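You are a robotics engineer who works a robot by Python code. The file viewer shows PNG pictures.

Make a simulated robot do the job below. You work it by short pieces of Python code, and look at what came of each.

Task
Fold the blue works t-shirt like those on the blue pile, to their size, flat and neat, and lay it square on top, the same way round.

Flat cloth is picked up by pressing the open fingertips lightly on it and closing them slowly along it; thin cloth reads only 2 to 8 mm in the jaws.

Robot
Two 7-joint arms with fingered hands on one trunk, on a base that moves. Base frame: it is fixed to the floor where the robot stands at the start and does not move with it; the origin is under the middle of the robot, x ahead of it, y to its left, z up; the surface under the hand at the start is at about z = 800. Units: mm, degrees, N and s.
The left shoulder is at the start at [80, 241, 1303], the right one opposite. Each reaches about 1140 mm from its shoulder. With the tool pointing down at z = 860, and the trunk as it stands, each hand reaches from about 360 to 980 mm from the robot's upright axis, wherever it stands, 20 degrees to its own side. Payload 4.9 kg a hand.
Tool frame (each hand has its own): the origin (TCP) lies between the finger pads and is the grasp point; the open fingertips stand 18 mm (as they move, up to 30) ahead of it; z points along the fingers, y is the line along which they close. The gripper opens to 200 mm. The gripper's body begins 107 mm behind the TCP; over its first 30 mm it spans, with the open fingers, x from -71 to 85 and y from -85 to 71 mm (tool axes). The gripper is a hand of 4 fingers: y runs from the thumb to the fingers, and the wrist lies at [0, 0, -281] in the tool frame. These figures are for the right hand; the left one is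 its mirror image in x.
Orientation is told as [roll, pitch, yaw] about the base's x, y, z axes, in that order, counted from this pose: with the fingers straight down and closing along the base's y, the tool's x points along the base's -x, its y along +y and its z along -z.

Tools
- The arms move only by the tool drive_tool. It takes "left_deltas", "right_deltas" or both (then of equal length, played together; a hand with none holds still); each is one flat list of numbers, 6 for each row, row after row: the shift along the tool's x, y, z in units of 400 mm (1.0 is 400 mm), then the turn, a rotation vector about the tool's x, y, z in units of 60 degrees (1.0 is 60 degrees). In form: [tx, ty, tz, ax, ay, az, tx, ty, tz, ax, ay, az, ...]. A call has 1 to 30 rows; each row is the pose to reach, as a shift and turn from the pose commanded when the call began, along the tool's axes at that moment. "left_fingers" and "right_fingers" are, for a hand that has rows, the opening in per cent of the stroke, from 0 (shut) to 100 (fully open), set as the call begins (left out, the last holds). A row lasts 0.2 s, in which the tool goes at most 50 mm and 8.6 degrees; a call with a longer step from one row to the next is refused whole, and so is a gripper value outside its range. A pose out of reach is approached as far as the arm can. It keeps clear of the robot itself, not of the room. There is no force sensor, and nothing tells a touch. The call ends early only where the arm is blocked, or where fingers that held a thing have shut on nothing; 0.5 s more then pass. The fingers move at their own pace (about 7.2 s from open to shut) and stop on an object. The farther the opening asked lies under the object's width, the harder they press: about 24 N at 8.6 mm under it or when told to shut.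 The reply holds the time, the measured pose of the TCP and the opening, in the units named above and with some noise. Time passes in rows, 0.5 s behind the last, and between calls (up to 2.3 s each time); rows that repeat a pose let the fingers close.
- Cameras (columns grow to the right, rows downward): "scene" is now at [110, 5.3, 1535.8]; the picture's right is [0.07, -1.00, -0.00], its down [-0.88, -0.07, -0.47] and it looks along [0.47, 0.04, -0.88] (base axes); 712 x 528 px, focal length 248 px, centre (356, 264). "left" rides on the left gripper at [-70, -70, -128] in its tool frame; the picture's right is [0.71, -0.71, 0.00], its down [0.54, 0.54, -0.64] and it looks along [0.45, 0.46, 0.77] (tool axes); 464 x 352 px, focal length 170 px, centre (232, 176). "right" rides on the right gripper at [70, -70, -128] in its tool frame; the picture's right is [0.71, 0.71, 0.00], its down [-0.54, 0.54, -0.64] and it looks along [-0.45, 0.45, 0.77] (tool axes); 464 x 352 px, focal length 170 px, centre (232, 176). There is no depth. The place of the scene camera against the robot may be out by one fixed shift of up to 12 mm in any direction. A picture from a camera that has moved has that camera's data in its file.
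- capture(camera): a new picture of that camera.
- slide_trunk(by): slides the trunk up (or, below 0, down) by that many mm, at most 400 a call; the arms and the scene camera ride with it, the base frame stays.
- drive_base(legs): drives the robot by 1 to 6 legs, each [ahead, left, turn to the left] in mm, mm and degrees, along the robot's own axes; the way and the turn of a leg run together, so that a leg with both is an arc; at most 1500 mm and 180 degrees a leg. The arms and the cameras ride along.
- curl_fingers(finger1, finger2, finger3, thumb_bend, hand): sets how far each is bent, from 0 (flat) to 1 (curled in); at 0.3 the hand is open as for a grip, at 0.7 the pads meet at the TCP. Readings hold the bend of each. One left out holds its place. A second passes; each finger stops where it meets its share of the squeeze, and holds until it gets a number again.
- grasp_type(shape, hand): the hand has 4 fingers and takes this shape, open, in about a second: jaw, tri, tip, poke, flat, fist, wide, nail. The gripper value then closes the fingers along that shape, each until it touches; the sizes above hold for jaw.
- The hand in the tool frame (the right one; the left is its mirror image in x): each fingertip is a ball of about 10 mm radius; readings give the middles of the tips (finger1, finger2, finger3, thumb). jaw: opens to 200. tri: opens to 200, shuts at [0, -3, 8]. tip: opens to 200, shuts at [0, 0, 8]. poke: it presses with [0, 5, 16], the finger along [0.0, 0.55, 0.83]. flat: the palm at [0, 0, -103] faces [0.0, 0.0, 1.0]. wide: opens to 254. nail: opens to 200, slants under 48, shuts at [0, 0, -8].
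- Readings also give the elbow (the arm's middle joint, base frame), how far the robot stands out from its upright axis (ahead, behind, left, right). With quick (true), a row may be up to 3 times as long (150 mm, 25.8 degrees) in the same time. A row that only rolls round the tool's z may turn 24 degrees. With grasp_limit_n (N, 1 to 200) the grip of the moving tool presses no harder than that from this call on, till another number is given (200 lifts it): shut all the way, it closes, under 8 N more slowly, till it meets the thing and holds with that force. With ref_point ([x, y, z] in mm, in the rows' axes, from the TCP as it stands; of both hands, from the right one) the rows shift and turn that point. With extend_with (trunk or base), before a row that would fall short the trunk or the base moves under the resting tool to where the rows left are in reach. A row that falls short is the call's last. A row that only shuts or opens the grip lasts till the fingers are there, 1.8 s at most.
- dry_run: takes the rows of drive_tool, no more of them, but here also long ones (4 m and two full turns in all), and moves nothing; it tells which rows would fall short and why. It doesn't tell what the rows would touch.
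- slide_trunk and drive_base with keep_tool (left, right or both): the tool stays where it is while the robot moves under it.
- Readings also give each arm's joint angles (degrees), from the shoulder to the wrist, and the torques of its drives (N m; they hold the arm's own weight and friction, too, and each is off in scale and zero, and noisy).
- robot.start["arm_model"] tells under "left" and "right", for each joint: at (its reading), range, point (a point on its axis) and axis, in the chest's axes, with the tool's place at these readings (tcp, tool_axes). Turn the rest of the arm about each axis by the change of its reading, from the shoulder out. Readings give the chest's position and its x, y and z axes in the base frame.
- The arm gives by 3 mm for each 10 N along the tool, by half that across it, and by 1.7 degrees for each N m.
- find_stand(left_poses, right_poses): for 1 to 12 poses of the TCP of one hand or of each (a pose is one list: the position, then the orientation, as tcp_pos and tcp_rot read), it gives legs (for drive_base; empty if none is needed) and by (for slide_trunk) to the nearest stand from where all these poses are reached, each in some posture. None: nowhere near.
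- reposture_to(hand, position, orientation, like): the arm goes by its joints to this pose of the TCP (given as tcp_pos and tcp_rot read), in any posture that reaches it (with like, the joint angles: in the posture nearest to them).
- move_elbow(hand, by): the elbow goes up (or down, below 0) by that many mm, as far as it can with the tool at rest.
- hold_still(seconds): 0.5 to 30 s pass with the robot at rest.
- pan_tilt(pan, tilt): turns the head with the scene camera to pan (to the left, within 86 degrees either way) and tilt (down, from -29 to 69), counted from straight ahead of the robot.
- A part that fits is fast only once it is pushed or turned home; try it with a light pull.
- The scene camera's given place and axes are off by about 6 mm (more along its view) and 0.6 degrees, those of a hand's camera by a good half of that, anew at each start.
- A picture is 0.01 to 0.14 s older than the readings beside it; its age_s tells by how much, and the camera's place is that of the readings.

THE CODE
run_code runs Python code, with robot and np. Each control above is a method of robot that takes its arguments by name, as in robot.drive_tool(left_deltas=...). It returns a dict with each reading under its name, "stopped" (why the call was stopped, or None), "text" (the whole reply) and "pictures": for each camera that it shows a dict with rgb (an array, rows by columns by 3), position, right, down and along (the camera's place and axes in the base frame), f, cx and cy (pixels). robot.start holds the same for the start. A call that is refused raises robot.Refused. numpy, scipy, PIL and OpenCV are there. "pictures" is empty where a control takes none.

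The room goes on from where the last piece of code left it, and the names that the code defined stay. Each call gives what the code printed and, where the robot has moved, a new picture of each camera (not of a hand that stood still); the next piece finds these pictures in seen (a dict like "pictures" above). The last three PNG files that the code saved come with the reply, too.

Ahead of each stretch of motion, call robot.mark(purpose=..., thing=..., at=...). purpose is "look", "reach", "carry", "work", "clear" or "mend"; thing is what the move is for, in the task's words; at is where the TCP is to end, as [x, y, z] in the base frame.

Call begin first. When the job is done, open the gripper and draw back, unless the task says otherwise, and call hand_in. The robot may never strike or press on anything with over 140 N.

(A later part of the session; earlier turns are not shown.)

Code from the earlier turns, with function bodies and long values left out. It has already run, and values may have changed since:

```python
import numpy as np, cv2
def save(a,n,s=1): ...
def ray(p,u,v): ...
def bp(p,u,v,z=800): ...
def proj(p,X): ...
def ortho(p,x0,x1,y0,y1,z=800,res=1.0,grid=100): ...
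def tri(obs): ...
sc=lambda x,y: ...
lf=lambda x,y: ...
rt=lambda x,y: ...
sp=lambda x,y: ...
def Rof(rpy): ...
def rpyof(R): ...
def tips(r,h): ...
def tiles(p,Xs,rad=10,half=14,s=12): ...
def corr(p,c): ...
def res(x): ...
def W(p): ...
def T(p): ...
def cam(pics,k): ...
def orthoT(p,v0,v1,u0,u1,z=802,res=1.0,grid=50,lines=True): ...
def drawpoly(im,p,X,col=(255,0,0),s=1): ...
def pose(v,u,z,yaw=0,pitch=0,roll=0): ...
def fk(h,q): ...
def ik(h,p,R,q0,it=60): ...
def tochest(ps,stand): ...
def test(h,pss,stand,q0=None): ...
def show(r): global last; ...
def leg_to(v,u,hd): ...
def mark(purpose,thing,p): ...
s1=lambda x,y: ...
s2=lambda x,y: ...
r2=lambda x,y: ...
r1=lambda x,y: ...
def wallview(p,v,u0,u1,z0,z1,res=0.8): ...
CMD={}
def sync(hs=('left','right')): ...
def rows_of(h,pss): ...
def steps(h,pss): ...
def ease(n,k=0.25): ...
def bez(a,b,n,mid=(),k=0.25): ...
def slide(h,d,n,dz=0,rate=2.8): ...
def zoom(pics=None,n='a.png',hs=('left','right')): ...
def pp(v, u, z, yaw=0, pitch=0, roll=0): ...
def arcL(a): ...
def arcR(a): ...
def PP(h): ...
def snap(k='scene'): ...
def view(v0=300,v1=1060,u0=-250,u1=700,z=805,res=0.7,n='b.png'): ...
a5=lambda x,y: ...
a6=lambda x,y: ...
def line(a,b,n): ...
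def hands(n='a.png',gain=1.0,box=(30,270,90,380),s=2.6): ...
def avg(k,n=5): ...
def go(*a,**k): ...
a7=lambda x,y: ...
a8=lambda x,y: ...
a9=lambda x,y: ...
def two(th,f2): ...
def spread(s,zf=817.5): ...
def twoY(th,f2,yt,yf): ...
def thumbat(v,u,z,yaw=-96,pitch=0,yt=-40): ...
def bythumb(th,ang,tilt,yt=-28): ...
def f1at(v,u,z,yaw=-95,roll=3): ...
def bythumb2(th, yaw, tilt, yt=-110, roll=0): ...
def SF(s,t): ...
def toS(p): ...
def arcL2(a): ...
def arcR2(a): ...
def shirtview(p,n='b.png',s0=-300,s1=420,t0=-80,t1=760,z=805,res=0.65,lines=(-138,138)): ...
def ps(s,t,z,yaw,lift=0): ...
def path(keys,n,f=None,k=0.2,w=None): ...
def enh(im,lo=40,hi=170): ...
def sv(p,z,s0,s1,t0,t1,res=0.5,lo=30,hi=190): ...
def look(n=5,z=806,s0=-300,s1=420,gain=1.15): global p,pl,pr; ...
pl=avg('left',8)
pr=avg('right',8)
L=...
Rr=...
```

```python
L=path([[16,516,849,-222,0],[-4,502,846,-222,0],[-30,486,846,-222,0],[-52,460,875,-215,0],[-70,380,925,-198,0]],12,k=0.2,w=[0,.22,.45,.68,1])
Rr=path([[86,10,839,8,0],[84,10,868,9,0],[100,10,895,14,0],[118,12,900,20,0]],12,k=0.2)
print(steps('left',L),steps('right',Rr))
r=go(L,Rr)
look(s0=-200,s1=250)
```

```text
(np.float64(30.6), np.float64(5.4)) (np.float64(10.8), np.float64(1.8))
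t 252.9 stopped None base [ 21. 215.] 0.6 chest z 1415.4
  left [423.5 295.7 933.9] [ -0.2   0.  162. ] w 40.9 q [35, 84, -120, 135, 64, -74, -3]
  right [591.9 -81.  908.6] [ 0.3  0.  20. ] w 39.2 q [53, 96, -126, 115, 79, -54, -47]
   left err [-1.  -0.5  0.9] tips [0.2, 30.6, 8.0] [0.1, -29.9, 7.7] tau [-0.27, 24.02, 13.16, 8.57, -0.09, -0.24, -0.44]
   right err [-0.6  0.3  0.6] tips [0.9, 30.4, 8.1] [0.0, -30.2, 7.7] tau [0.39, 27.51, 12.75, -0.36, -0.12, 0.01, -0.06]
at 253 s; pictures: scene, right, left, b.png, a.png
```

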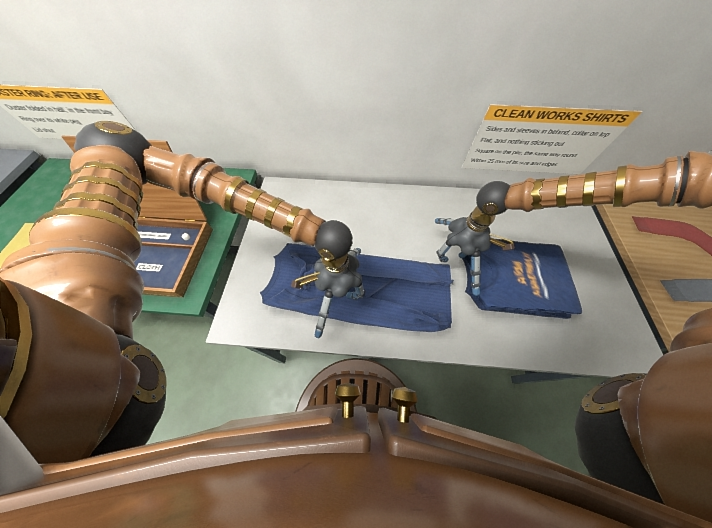

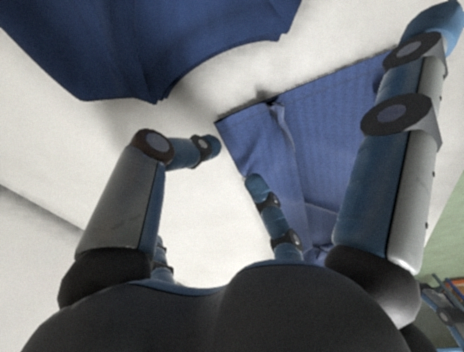

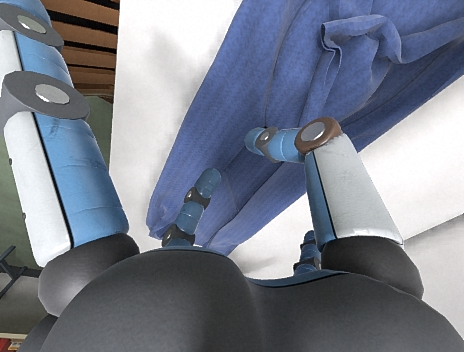

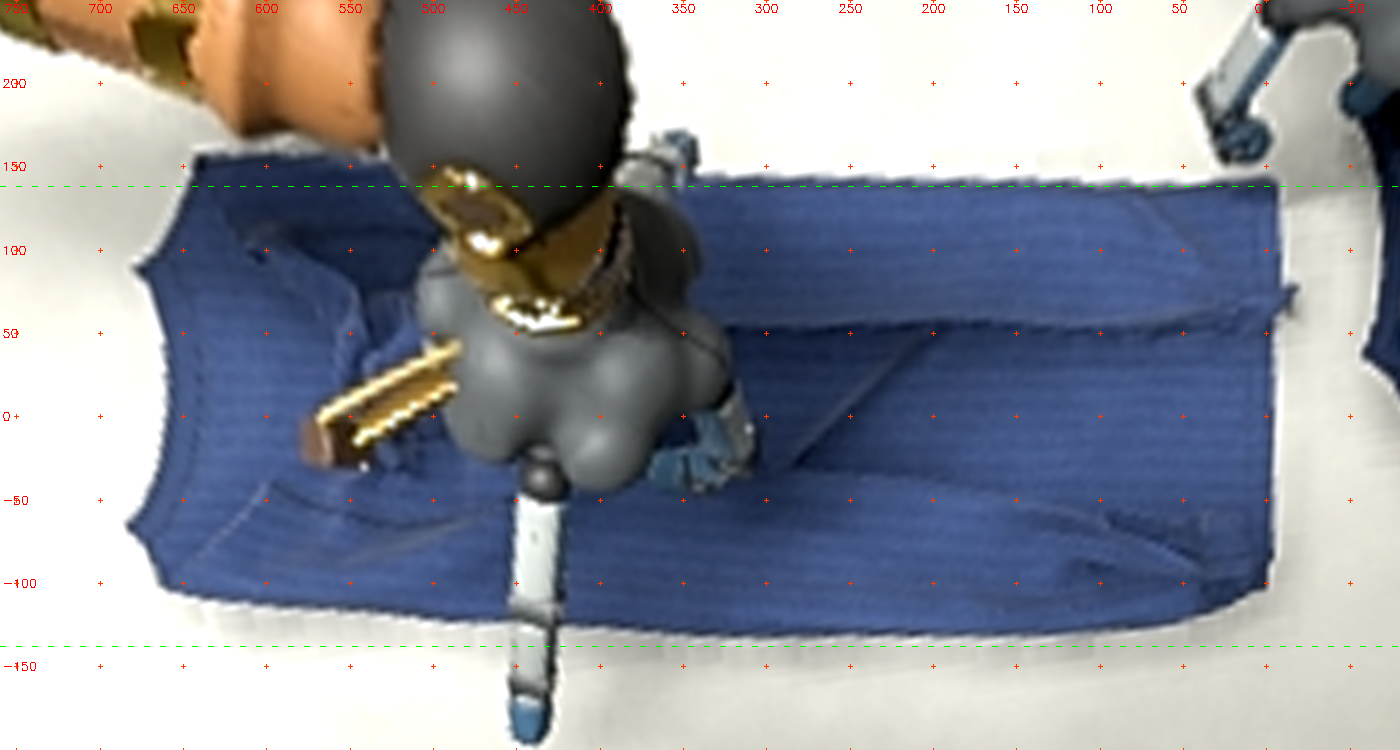

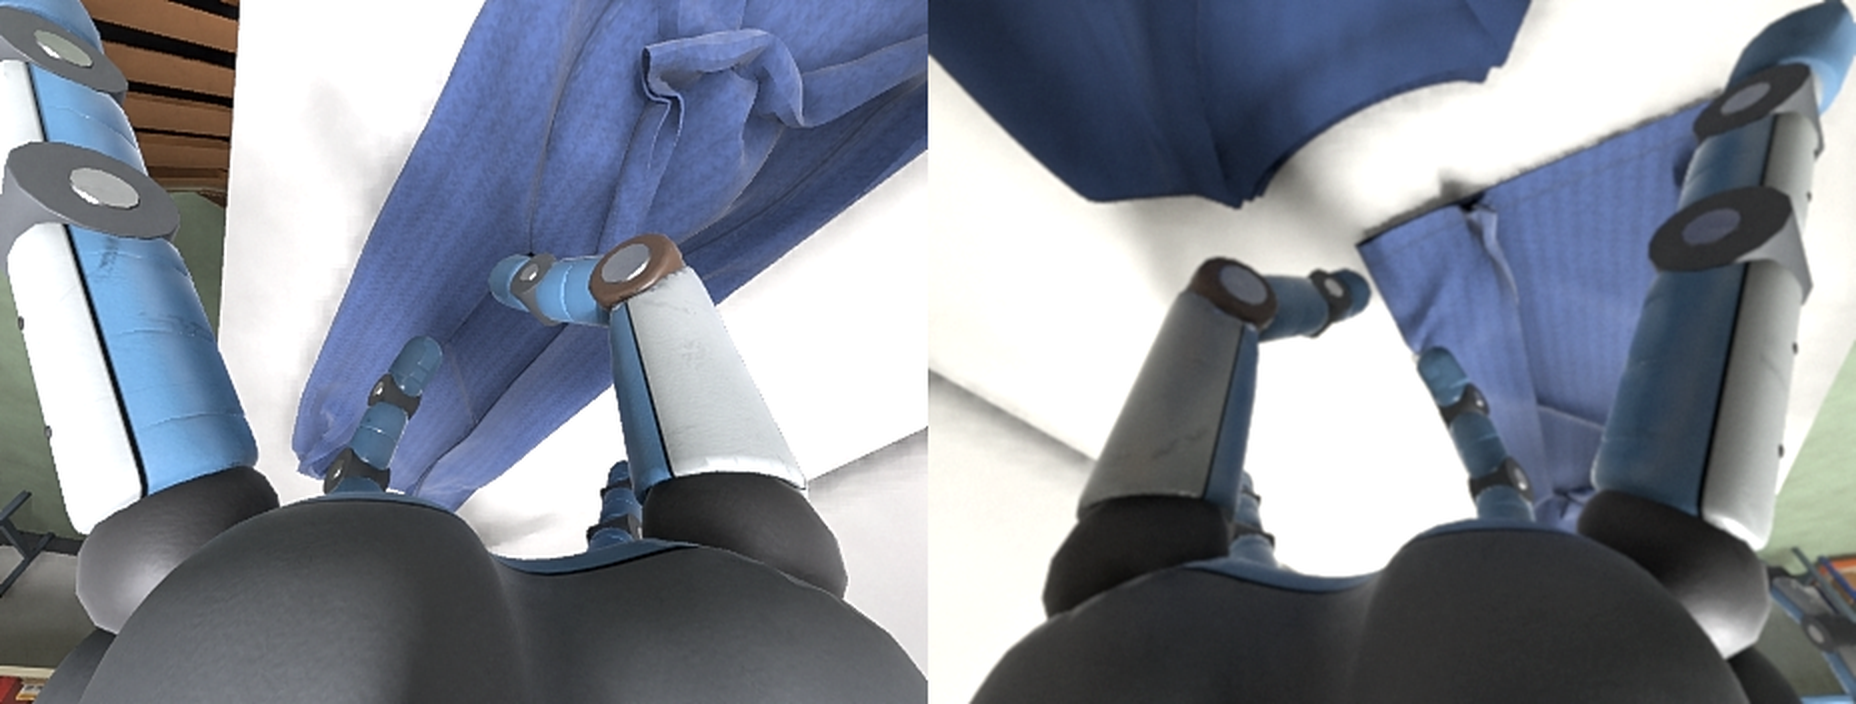

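```python
pl=avg('left',8);pr=avg('right',8);p=avg('scene',8);PL_a=pl
save(enh(pl['rgb'],40,220)[0:160,270:464],'a.png',7)
save(np.hstack([sv(pl,z,-140,180,350,660,0.35,30,230) for z in (808,830)]),'b.png')
save(np.hstack([cv2.resize(enh(pr['rgb'],20,200)[215:285,280:350],None,fx=12,fy=12,interpolation=cv2.INTER_CUBIC),cv2.resize(enh(p['rgb'],20,160)[235:305,270:340],None,fx=12,fy=12,interpolation=cv2.INTER_CUBIC)]),'c.png')
print(toS(T(pl['position'])),pl['position'][2],toS(T(pr['position'])),pr['position'][2])
```

```text
[-119.57536383  462.57390093] 1061.9853704326842 [ 81.28061437 -81.88802847] 1034.5570690165073
at 253 s; pictures: a.png, b.png, c.png
```

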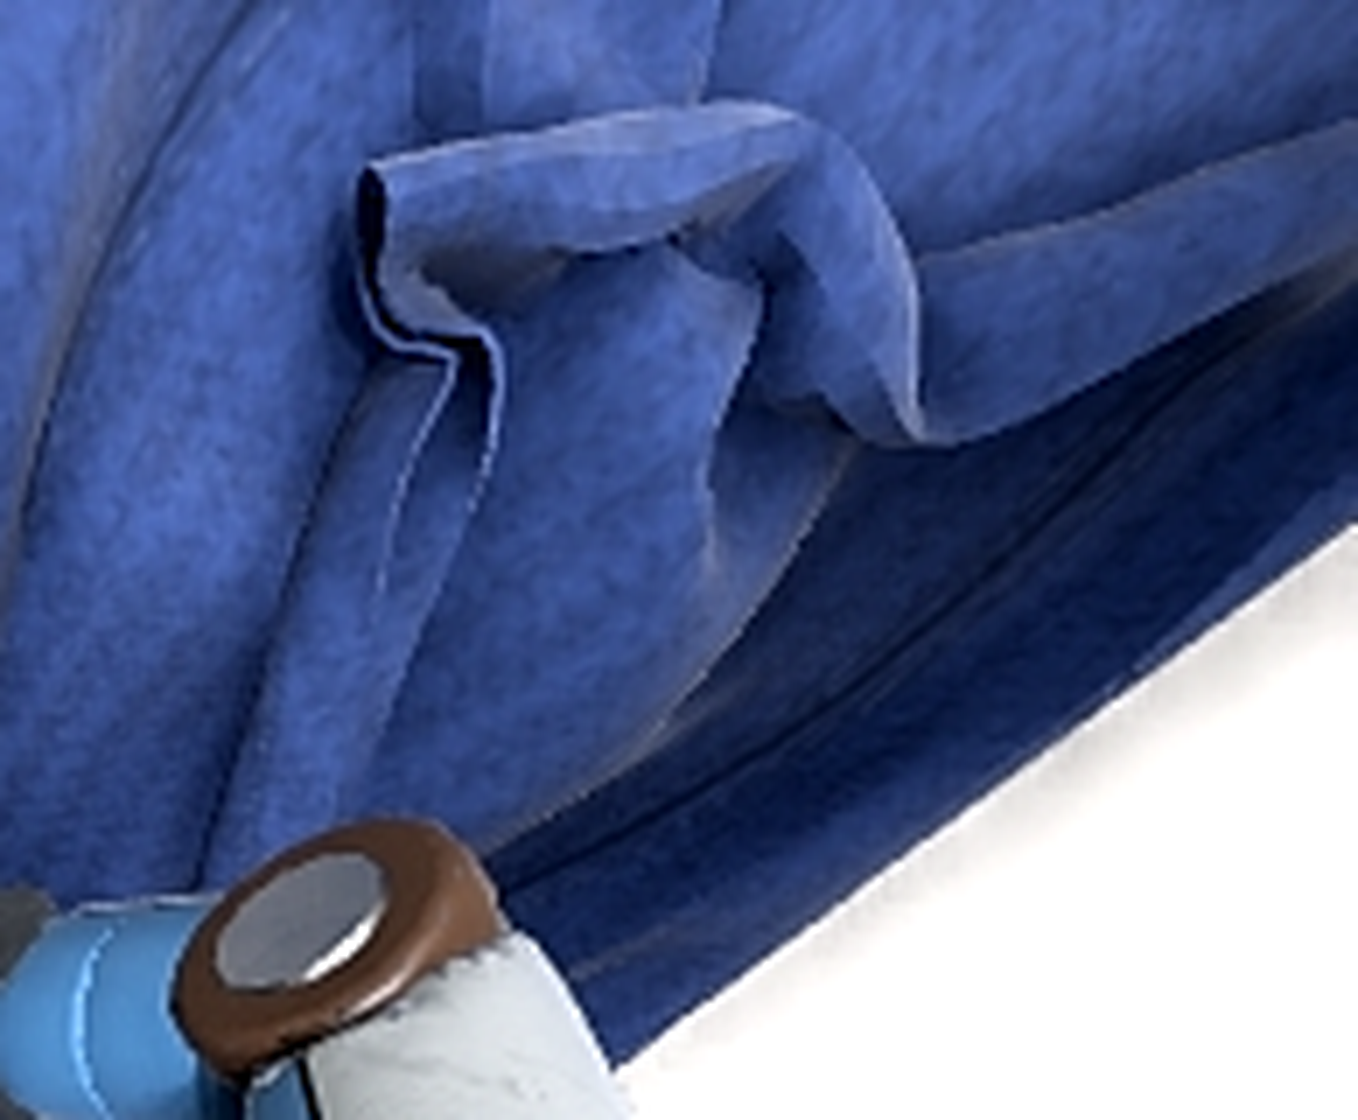

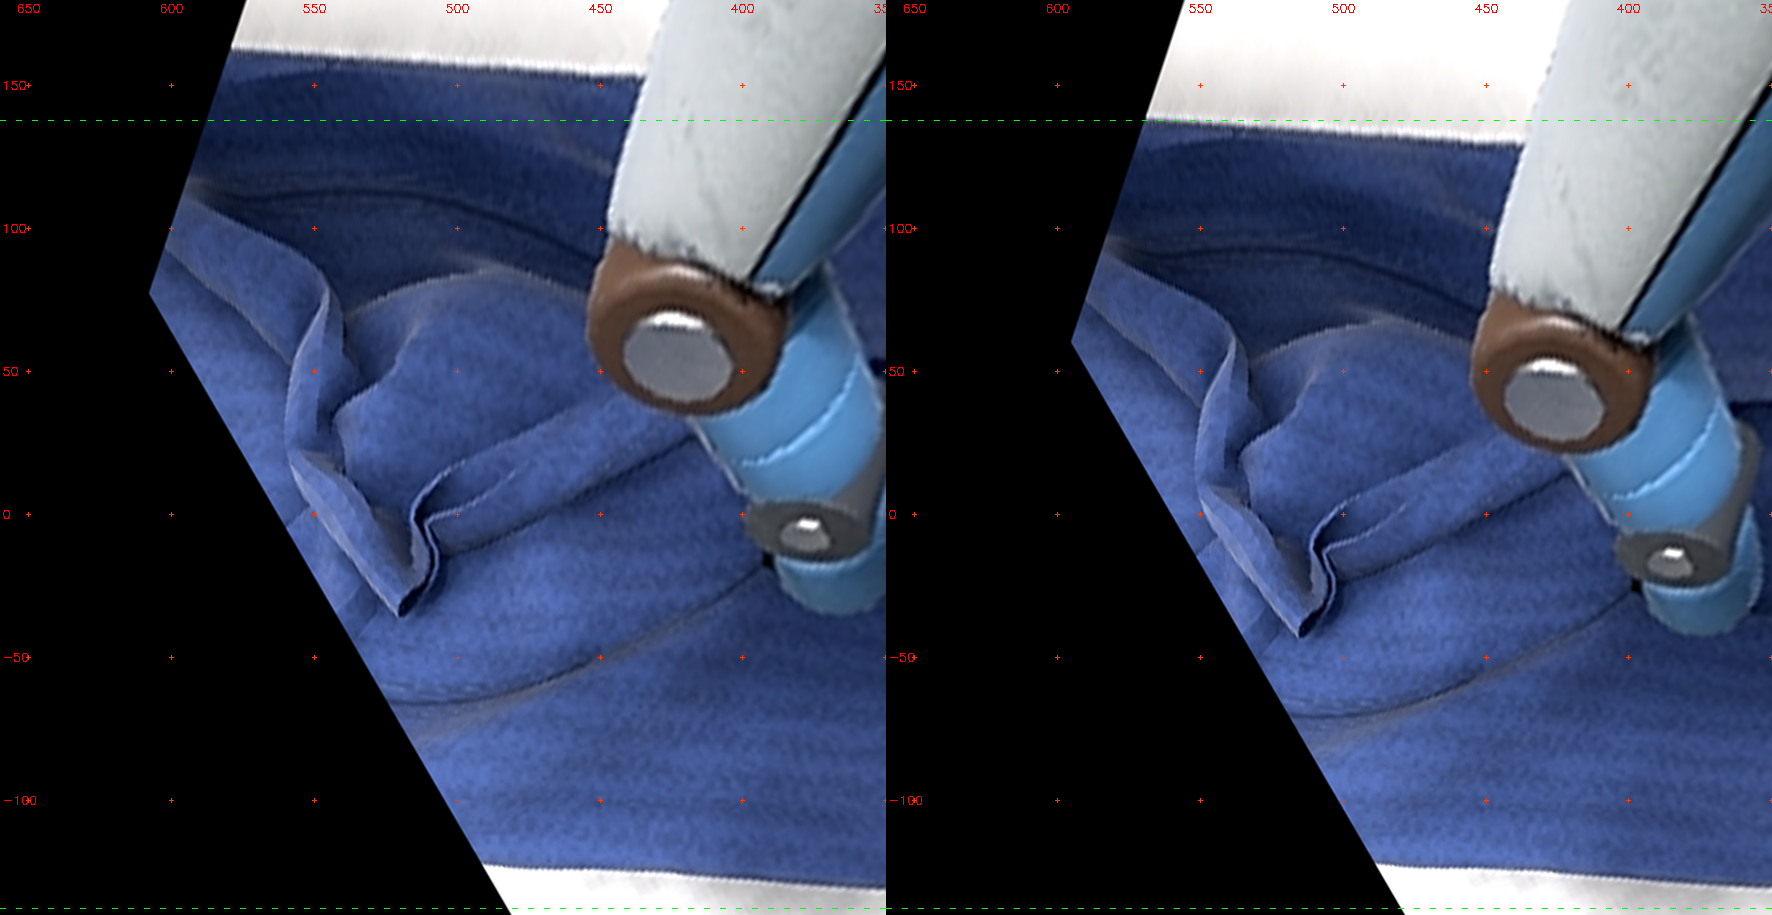

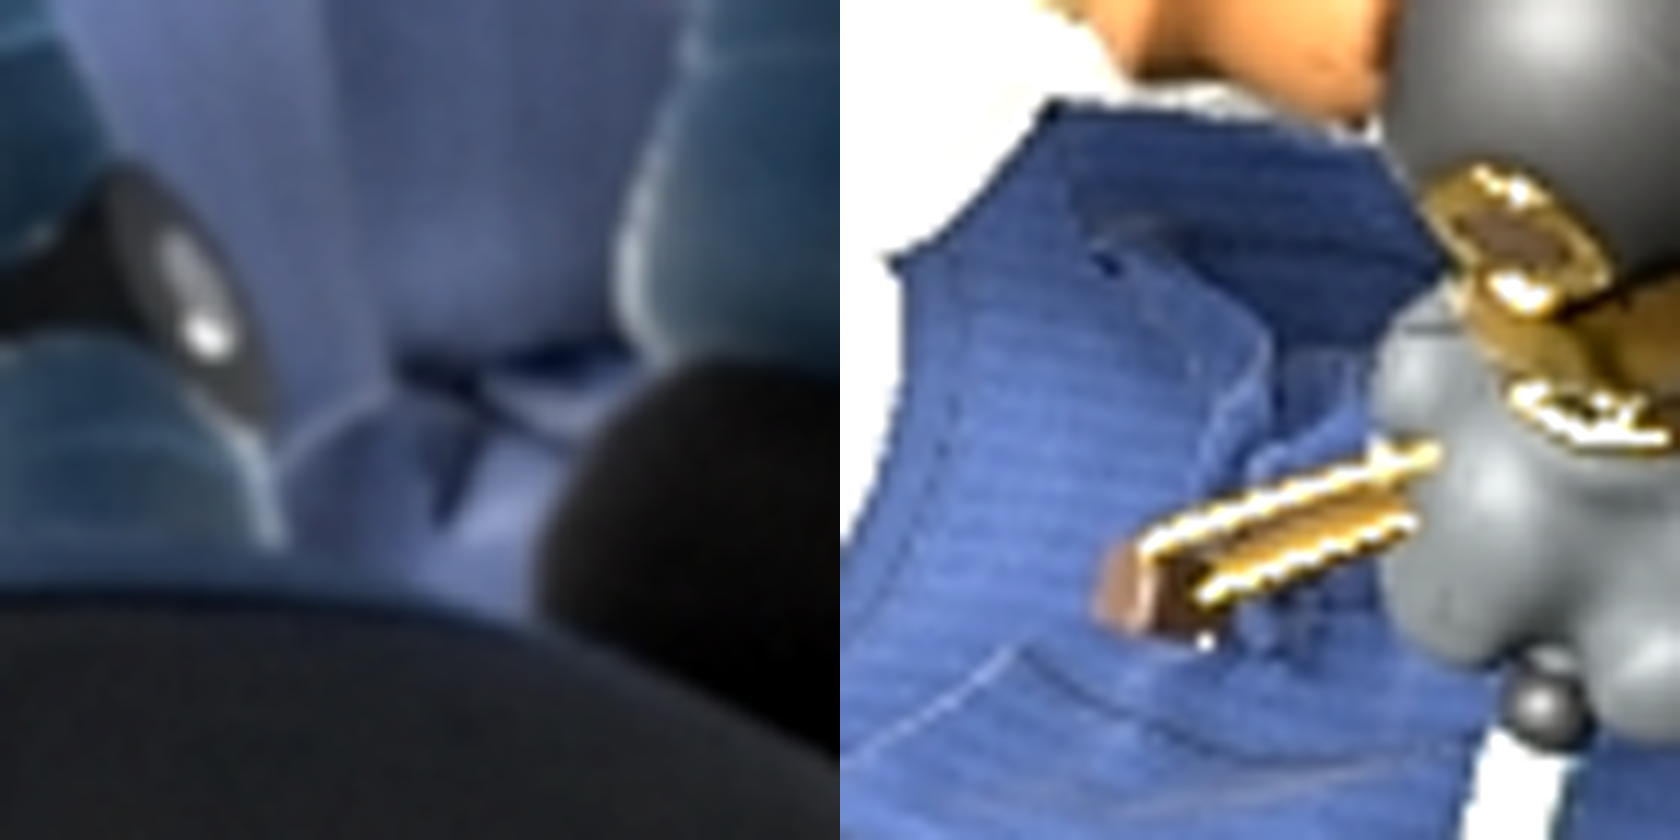

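```python
a=ps(14,512,819.5,-180)
mark('work','blue works t-shirt (smooth the far sleeve)',T(a[0]))
L=bez(CMD['left'],a,10,[list(SF(14,512))+[915]])
print(steps('left',L))
r=go(L,None,lf=16)
save(np.clip(snap('left')['rgb'][0:280,60:400]*1.2,0,255),'c.png',3)
r=go([a]*8,None,lf=120)
save(np.clip(snap('left')['rgb'][0:280,60:400]*1.2,0,255),'a.png',3)
```

```text
(np.float64(25.9), np.float64(2.3))
t 255.2 stopped None base [ 21. 215.] 0.6 chest z 1415.9
  left [514.7 423.3 827.8] [ 1.0e-01  0.0e+00 -1.8e+02] w 15.5 q [50, 80, -128, 118, 60, -63, -11]
  right [591.7 -80.3 908.9] [ 0.3  0.  20. ] w 39.2 q [53, 96, -126, 115, 79, -54, -46]
   left err [-0.7 -0.2  0.3] tips [0.4, 15.9, 8.9] [-0.3, -17.3, 8.1] tau [-1.6, 25.96, 13.93, 8.39, -0.04, -0.14, -0.3]
   right err [-0.8  1.   0.9] tips [0.9, 30.4, 8.1] [0.0, -30.2, 7.7] tau [0.38, 27.58, 13.51, -0.4, 0.04, 0.01, -0.09]
t 258.4 stopped None base [ 21. 215.] 0.6 chest z 1415.9
  left [515.  423.3 827.8] [1.0e-01 0.0e+00 1.8e+02] w 119.6 q [50, 80, -128, 118, 60, -63, -11]
  right [591.8 -80.3 908.8] [ 0.3  0.  20. ] w 39.2 q [53, 96, -126, 114, 79, -54, -46]
   left err [-0.4 -0.2  0.3] tips [-0.1, 70.6, 7.8] [-0.6, -69.6, 8.0] tau [-1.34, 25.6, 13.63, 8.38, 0.02, -0.25, -0.37]
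   right err [-0.7  1.   0.8] tips [0.9, 30.4, 8.1] [0.0, -30.2, 7.7] tau [0.95, 27.42, 13.76, -0.35, 0.01, 0.12, -0.08]
at 258 s; pictures: scene, left, c.png, a.png
```

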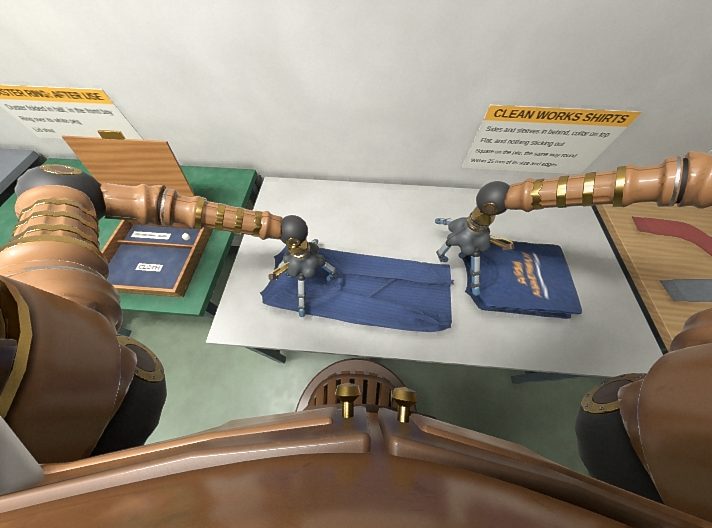

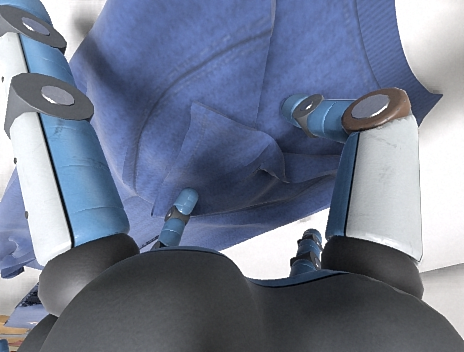

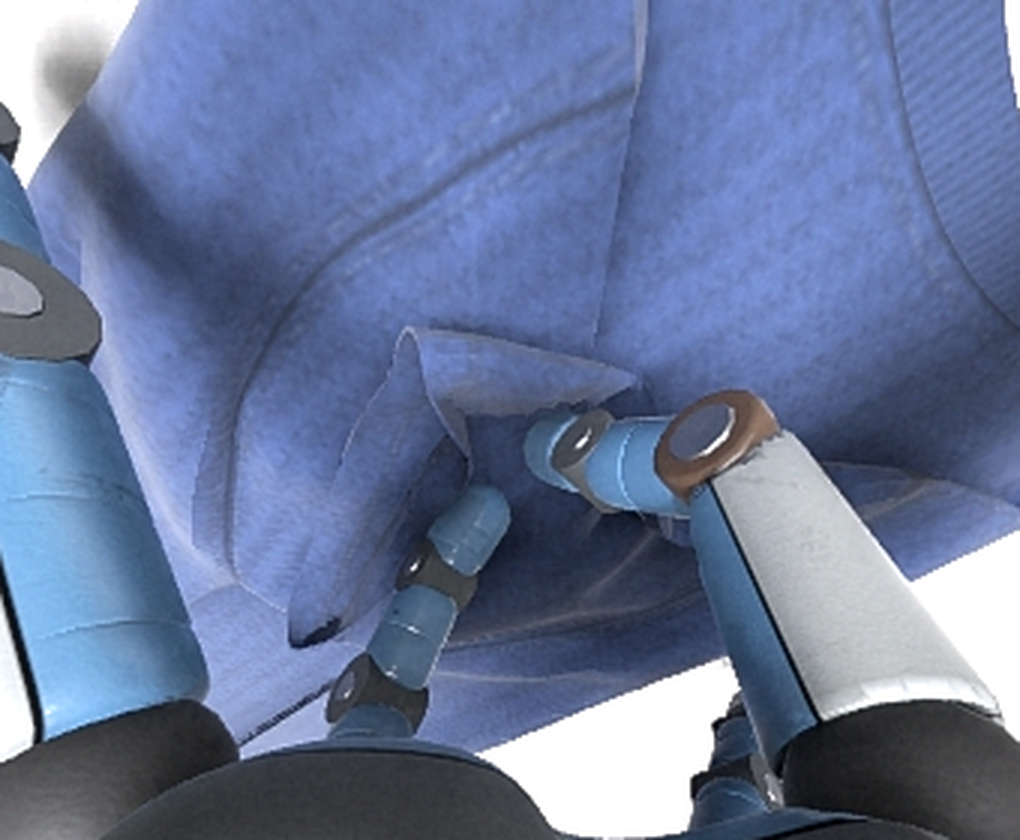

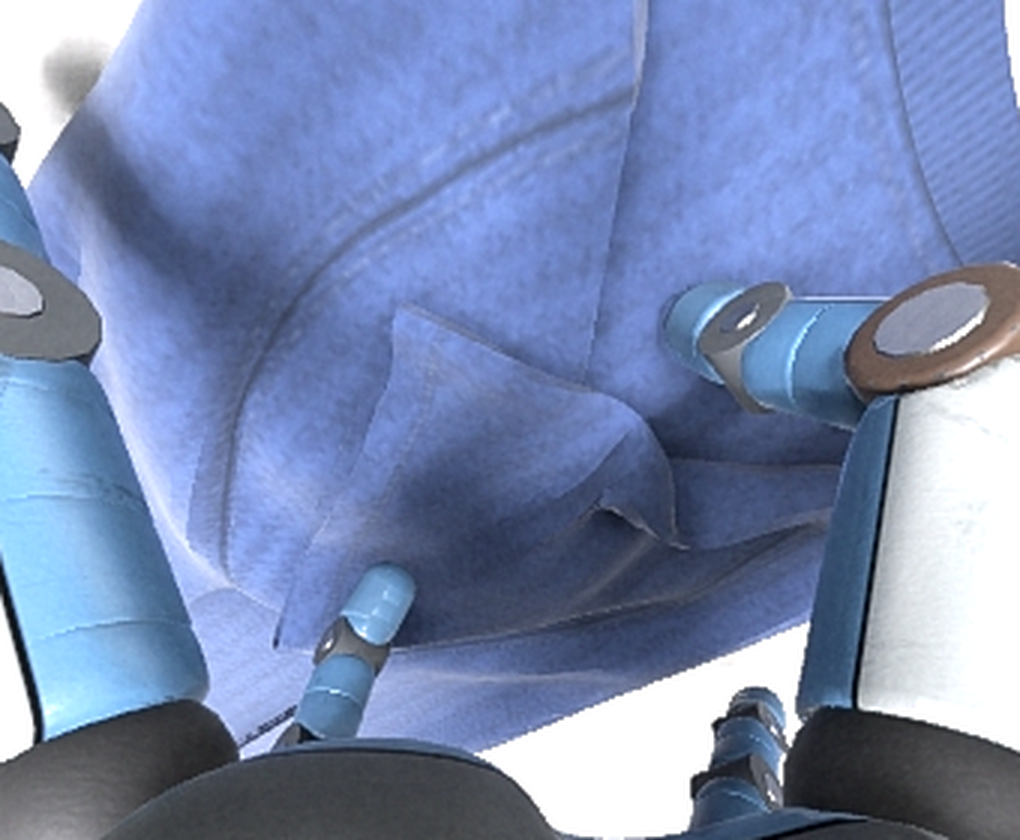

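```python
mark('reach','blue works t-shirt (near hem corner)',list(SF(-92,40))+[905])
L=path([[14,512,819.5,-180,0],[12,508,860,-180,0],[-10,450,915,-177,0]],6)
r=go(L,None)
pl=avg('left',5);PL_b=pl
save(np.clip(pl['rgb'][0:260,100:464]*1.2,0,255),'c.png',3)
L=path([[-10,450,915,-177,0],[-60,250,935,-168,0],[-95,45,905,-160,0]],12,k=0.2)
print(steps('left',L))
r=go(L,None,lf=44)
look(s0=-200,s1=250)
```

```text
t 260.1 stopped None base [ 21. 215.] 0.6 chest z 1414.7
  left [487.5 362.3 923.6] [ 1.00e-01  3.00e-01 -1.77e+02] w 119.8 q [46, 84, -119, 129, 66, -72, 2]
  right [591.8 -80.7 908.7] [ 0.3  0.  20. ] w 39.2 q [53, 96, -126, 115, 79, -54, -47]
   left err [-0.6 -0.6  0.6] tips [-0.1, 70.6, 7.8] [-0.6, -69.6, 8.0] tau [-0.62, 24.61, 14.15, 7.99, -0.01, -0.33, -0.46]
   right err [-0.6  0.6  0.7] tips [0.9, 30.4, 8.1] [0.0, -30.2, 7.7] tau [0.74, 26.94, 13.67, 0.6, -0.02, 0.12, -0.09]
(np.float64(42.2), np.float64(1.8))
t 263.0 stopped None base [ 21. 215.] 0.6 chest z 1415.4
  left [381.4 -37.6 913.4] [ 0.0e+00 -1.0e-01 -1.6e+02] w 42.4 q [-9, 69, -100, 102, 67, -85, 44]
  right [591.9 -80.6 908.7] [ 0.3  0.  20. ] w 39.2 q [53, 96, -126, 115, 79, -54, -46]
   left err [-0.1 -0.6  0.4] tips [0.3, 32.3, 9.5] [-0.3, -31.9, 7.8] tau [-0.32, 27.42, 16.65, 9.04, -0.07, -0.14, -0.37]
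   right err [-0.6  0.8  0.7] tips [0.9, 30.4, 8.1] [0.0, -30.2, 7.7] tau [1.09, 26.55, 12.64, -0.57, 0.03, 0.17, -0.06]
at 263 s; pictures: scene, left, c.png, b.png, a.png
```

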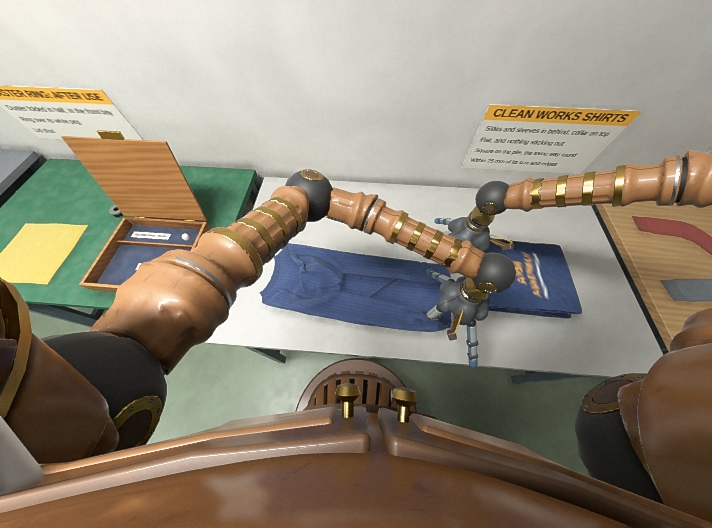

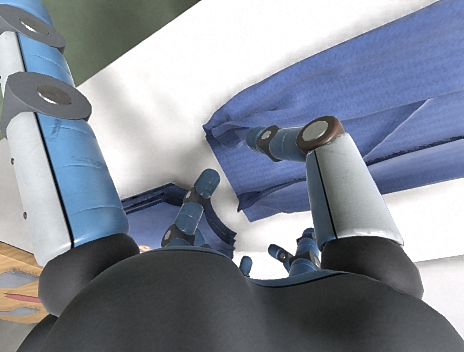

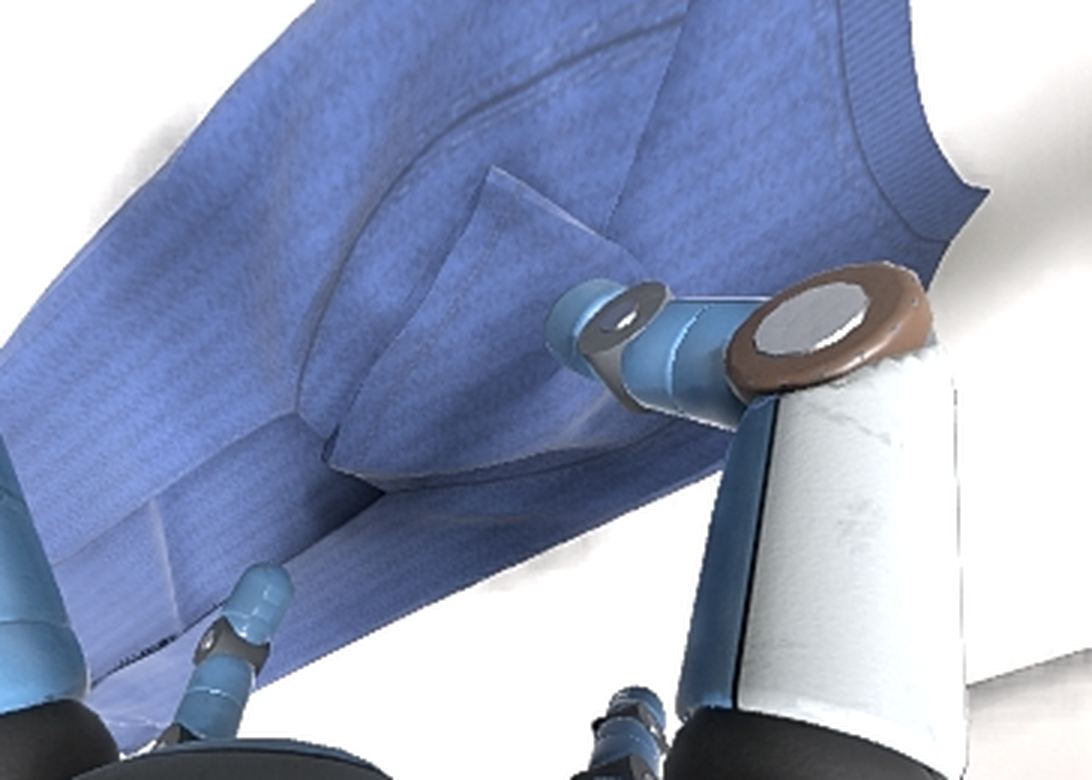

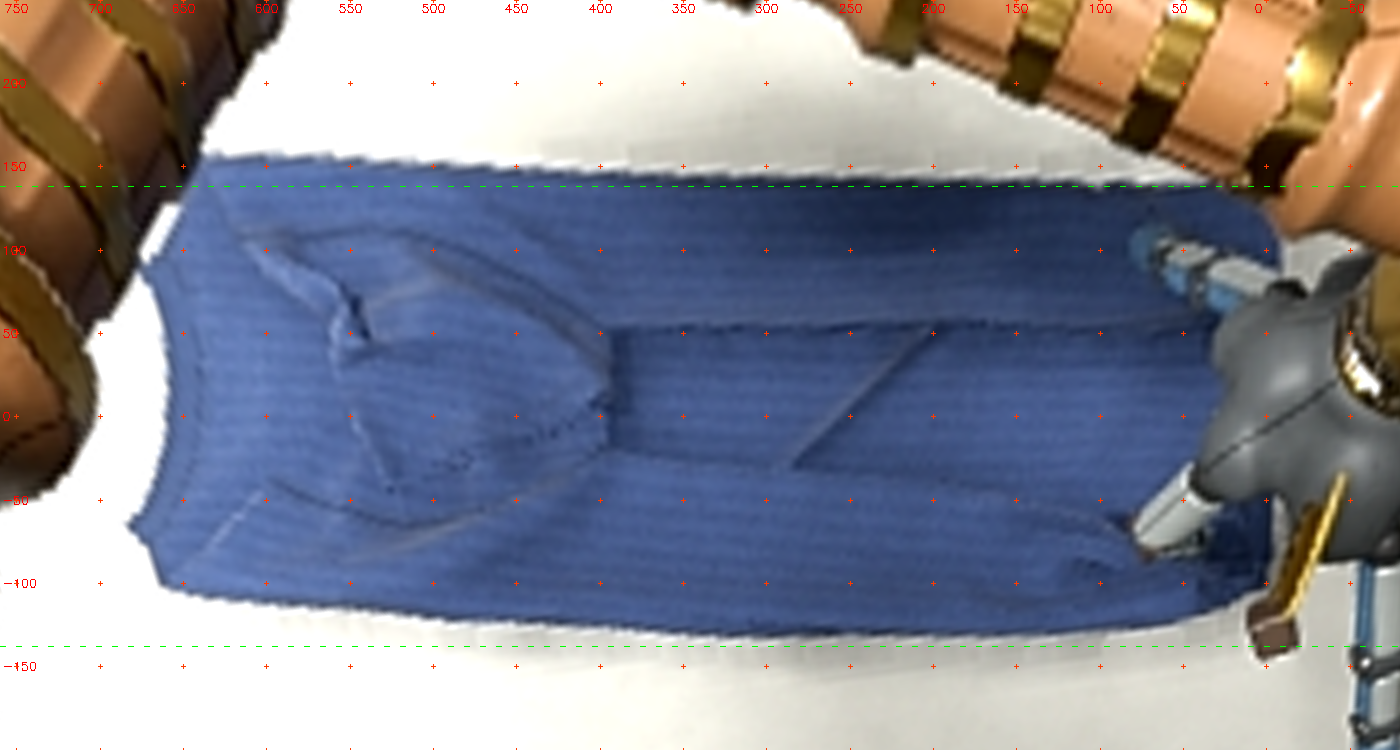

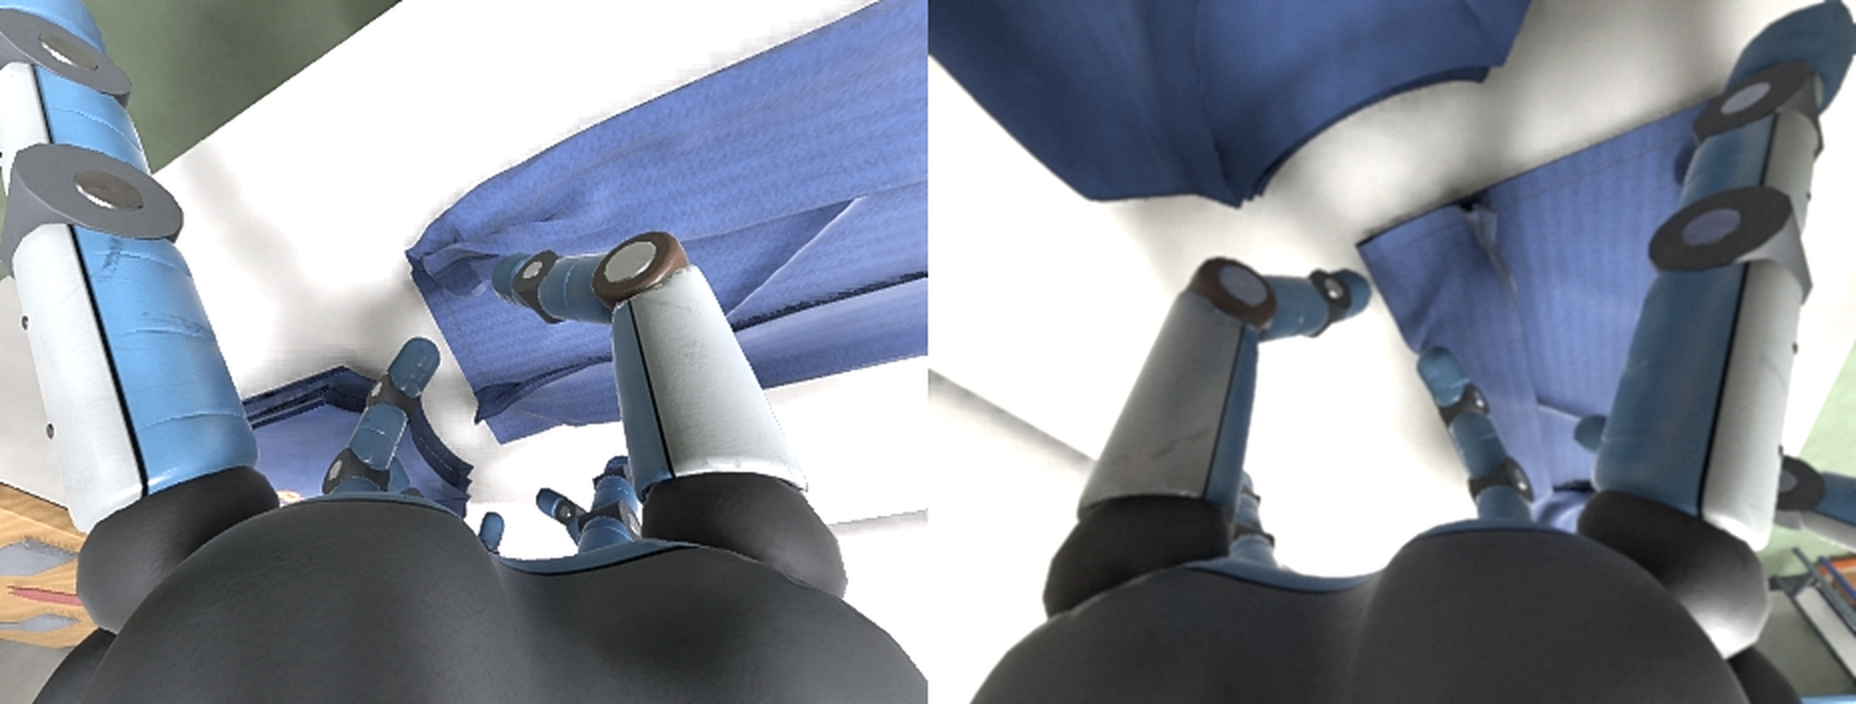

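```python
pl=avg('left',8);PL_c=pl
save(enh(pl['rgb'],40,220)[70:170,190:320],'a.png',9)
save(np.hstack([sv(pl,z,-150,170,-50,170,0.3,30,230) for z in (804,820)]+[sv(pr,804,-150,170,-50,120,0.3,20,200)]),'b.png')
print(toS(T(pl['position'])),pl['position'][2])
```

```text
[-184.61651044   80.55169314] 1041.3910944252696
at 263 s; pictures: a.png
```

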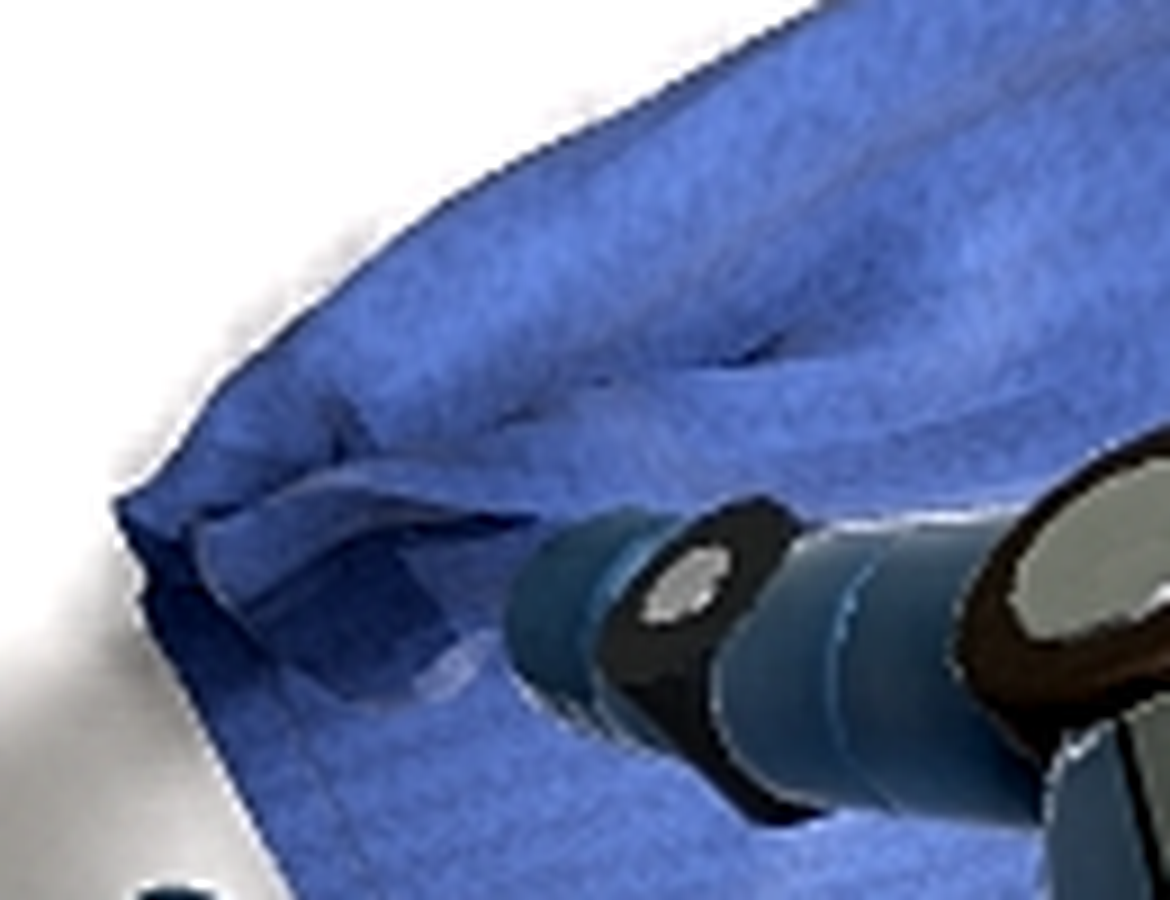

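```python
ims=[sv(pl,z,-150,170,-50,150,0.33,30,230) for z in (804,820)]+[sv(pr,804,-150,170,-50,150,0.33,20,200)]
save(np.hstack(ims),'a.png')
save(enh(pl['rgb'],30,220)[175:235,225:320],'c.png',10)
```

```text
at 263 s; pictures: a.png, c.png
```

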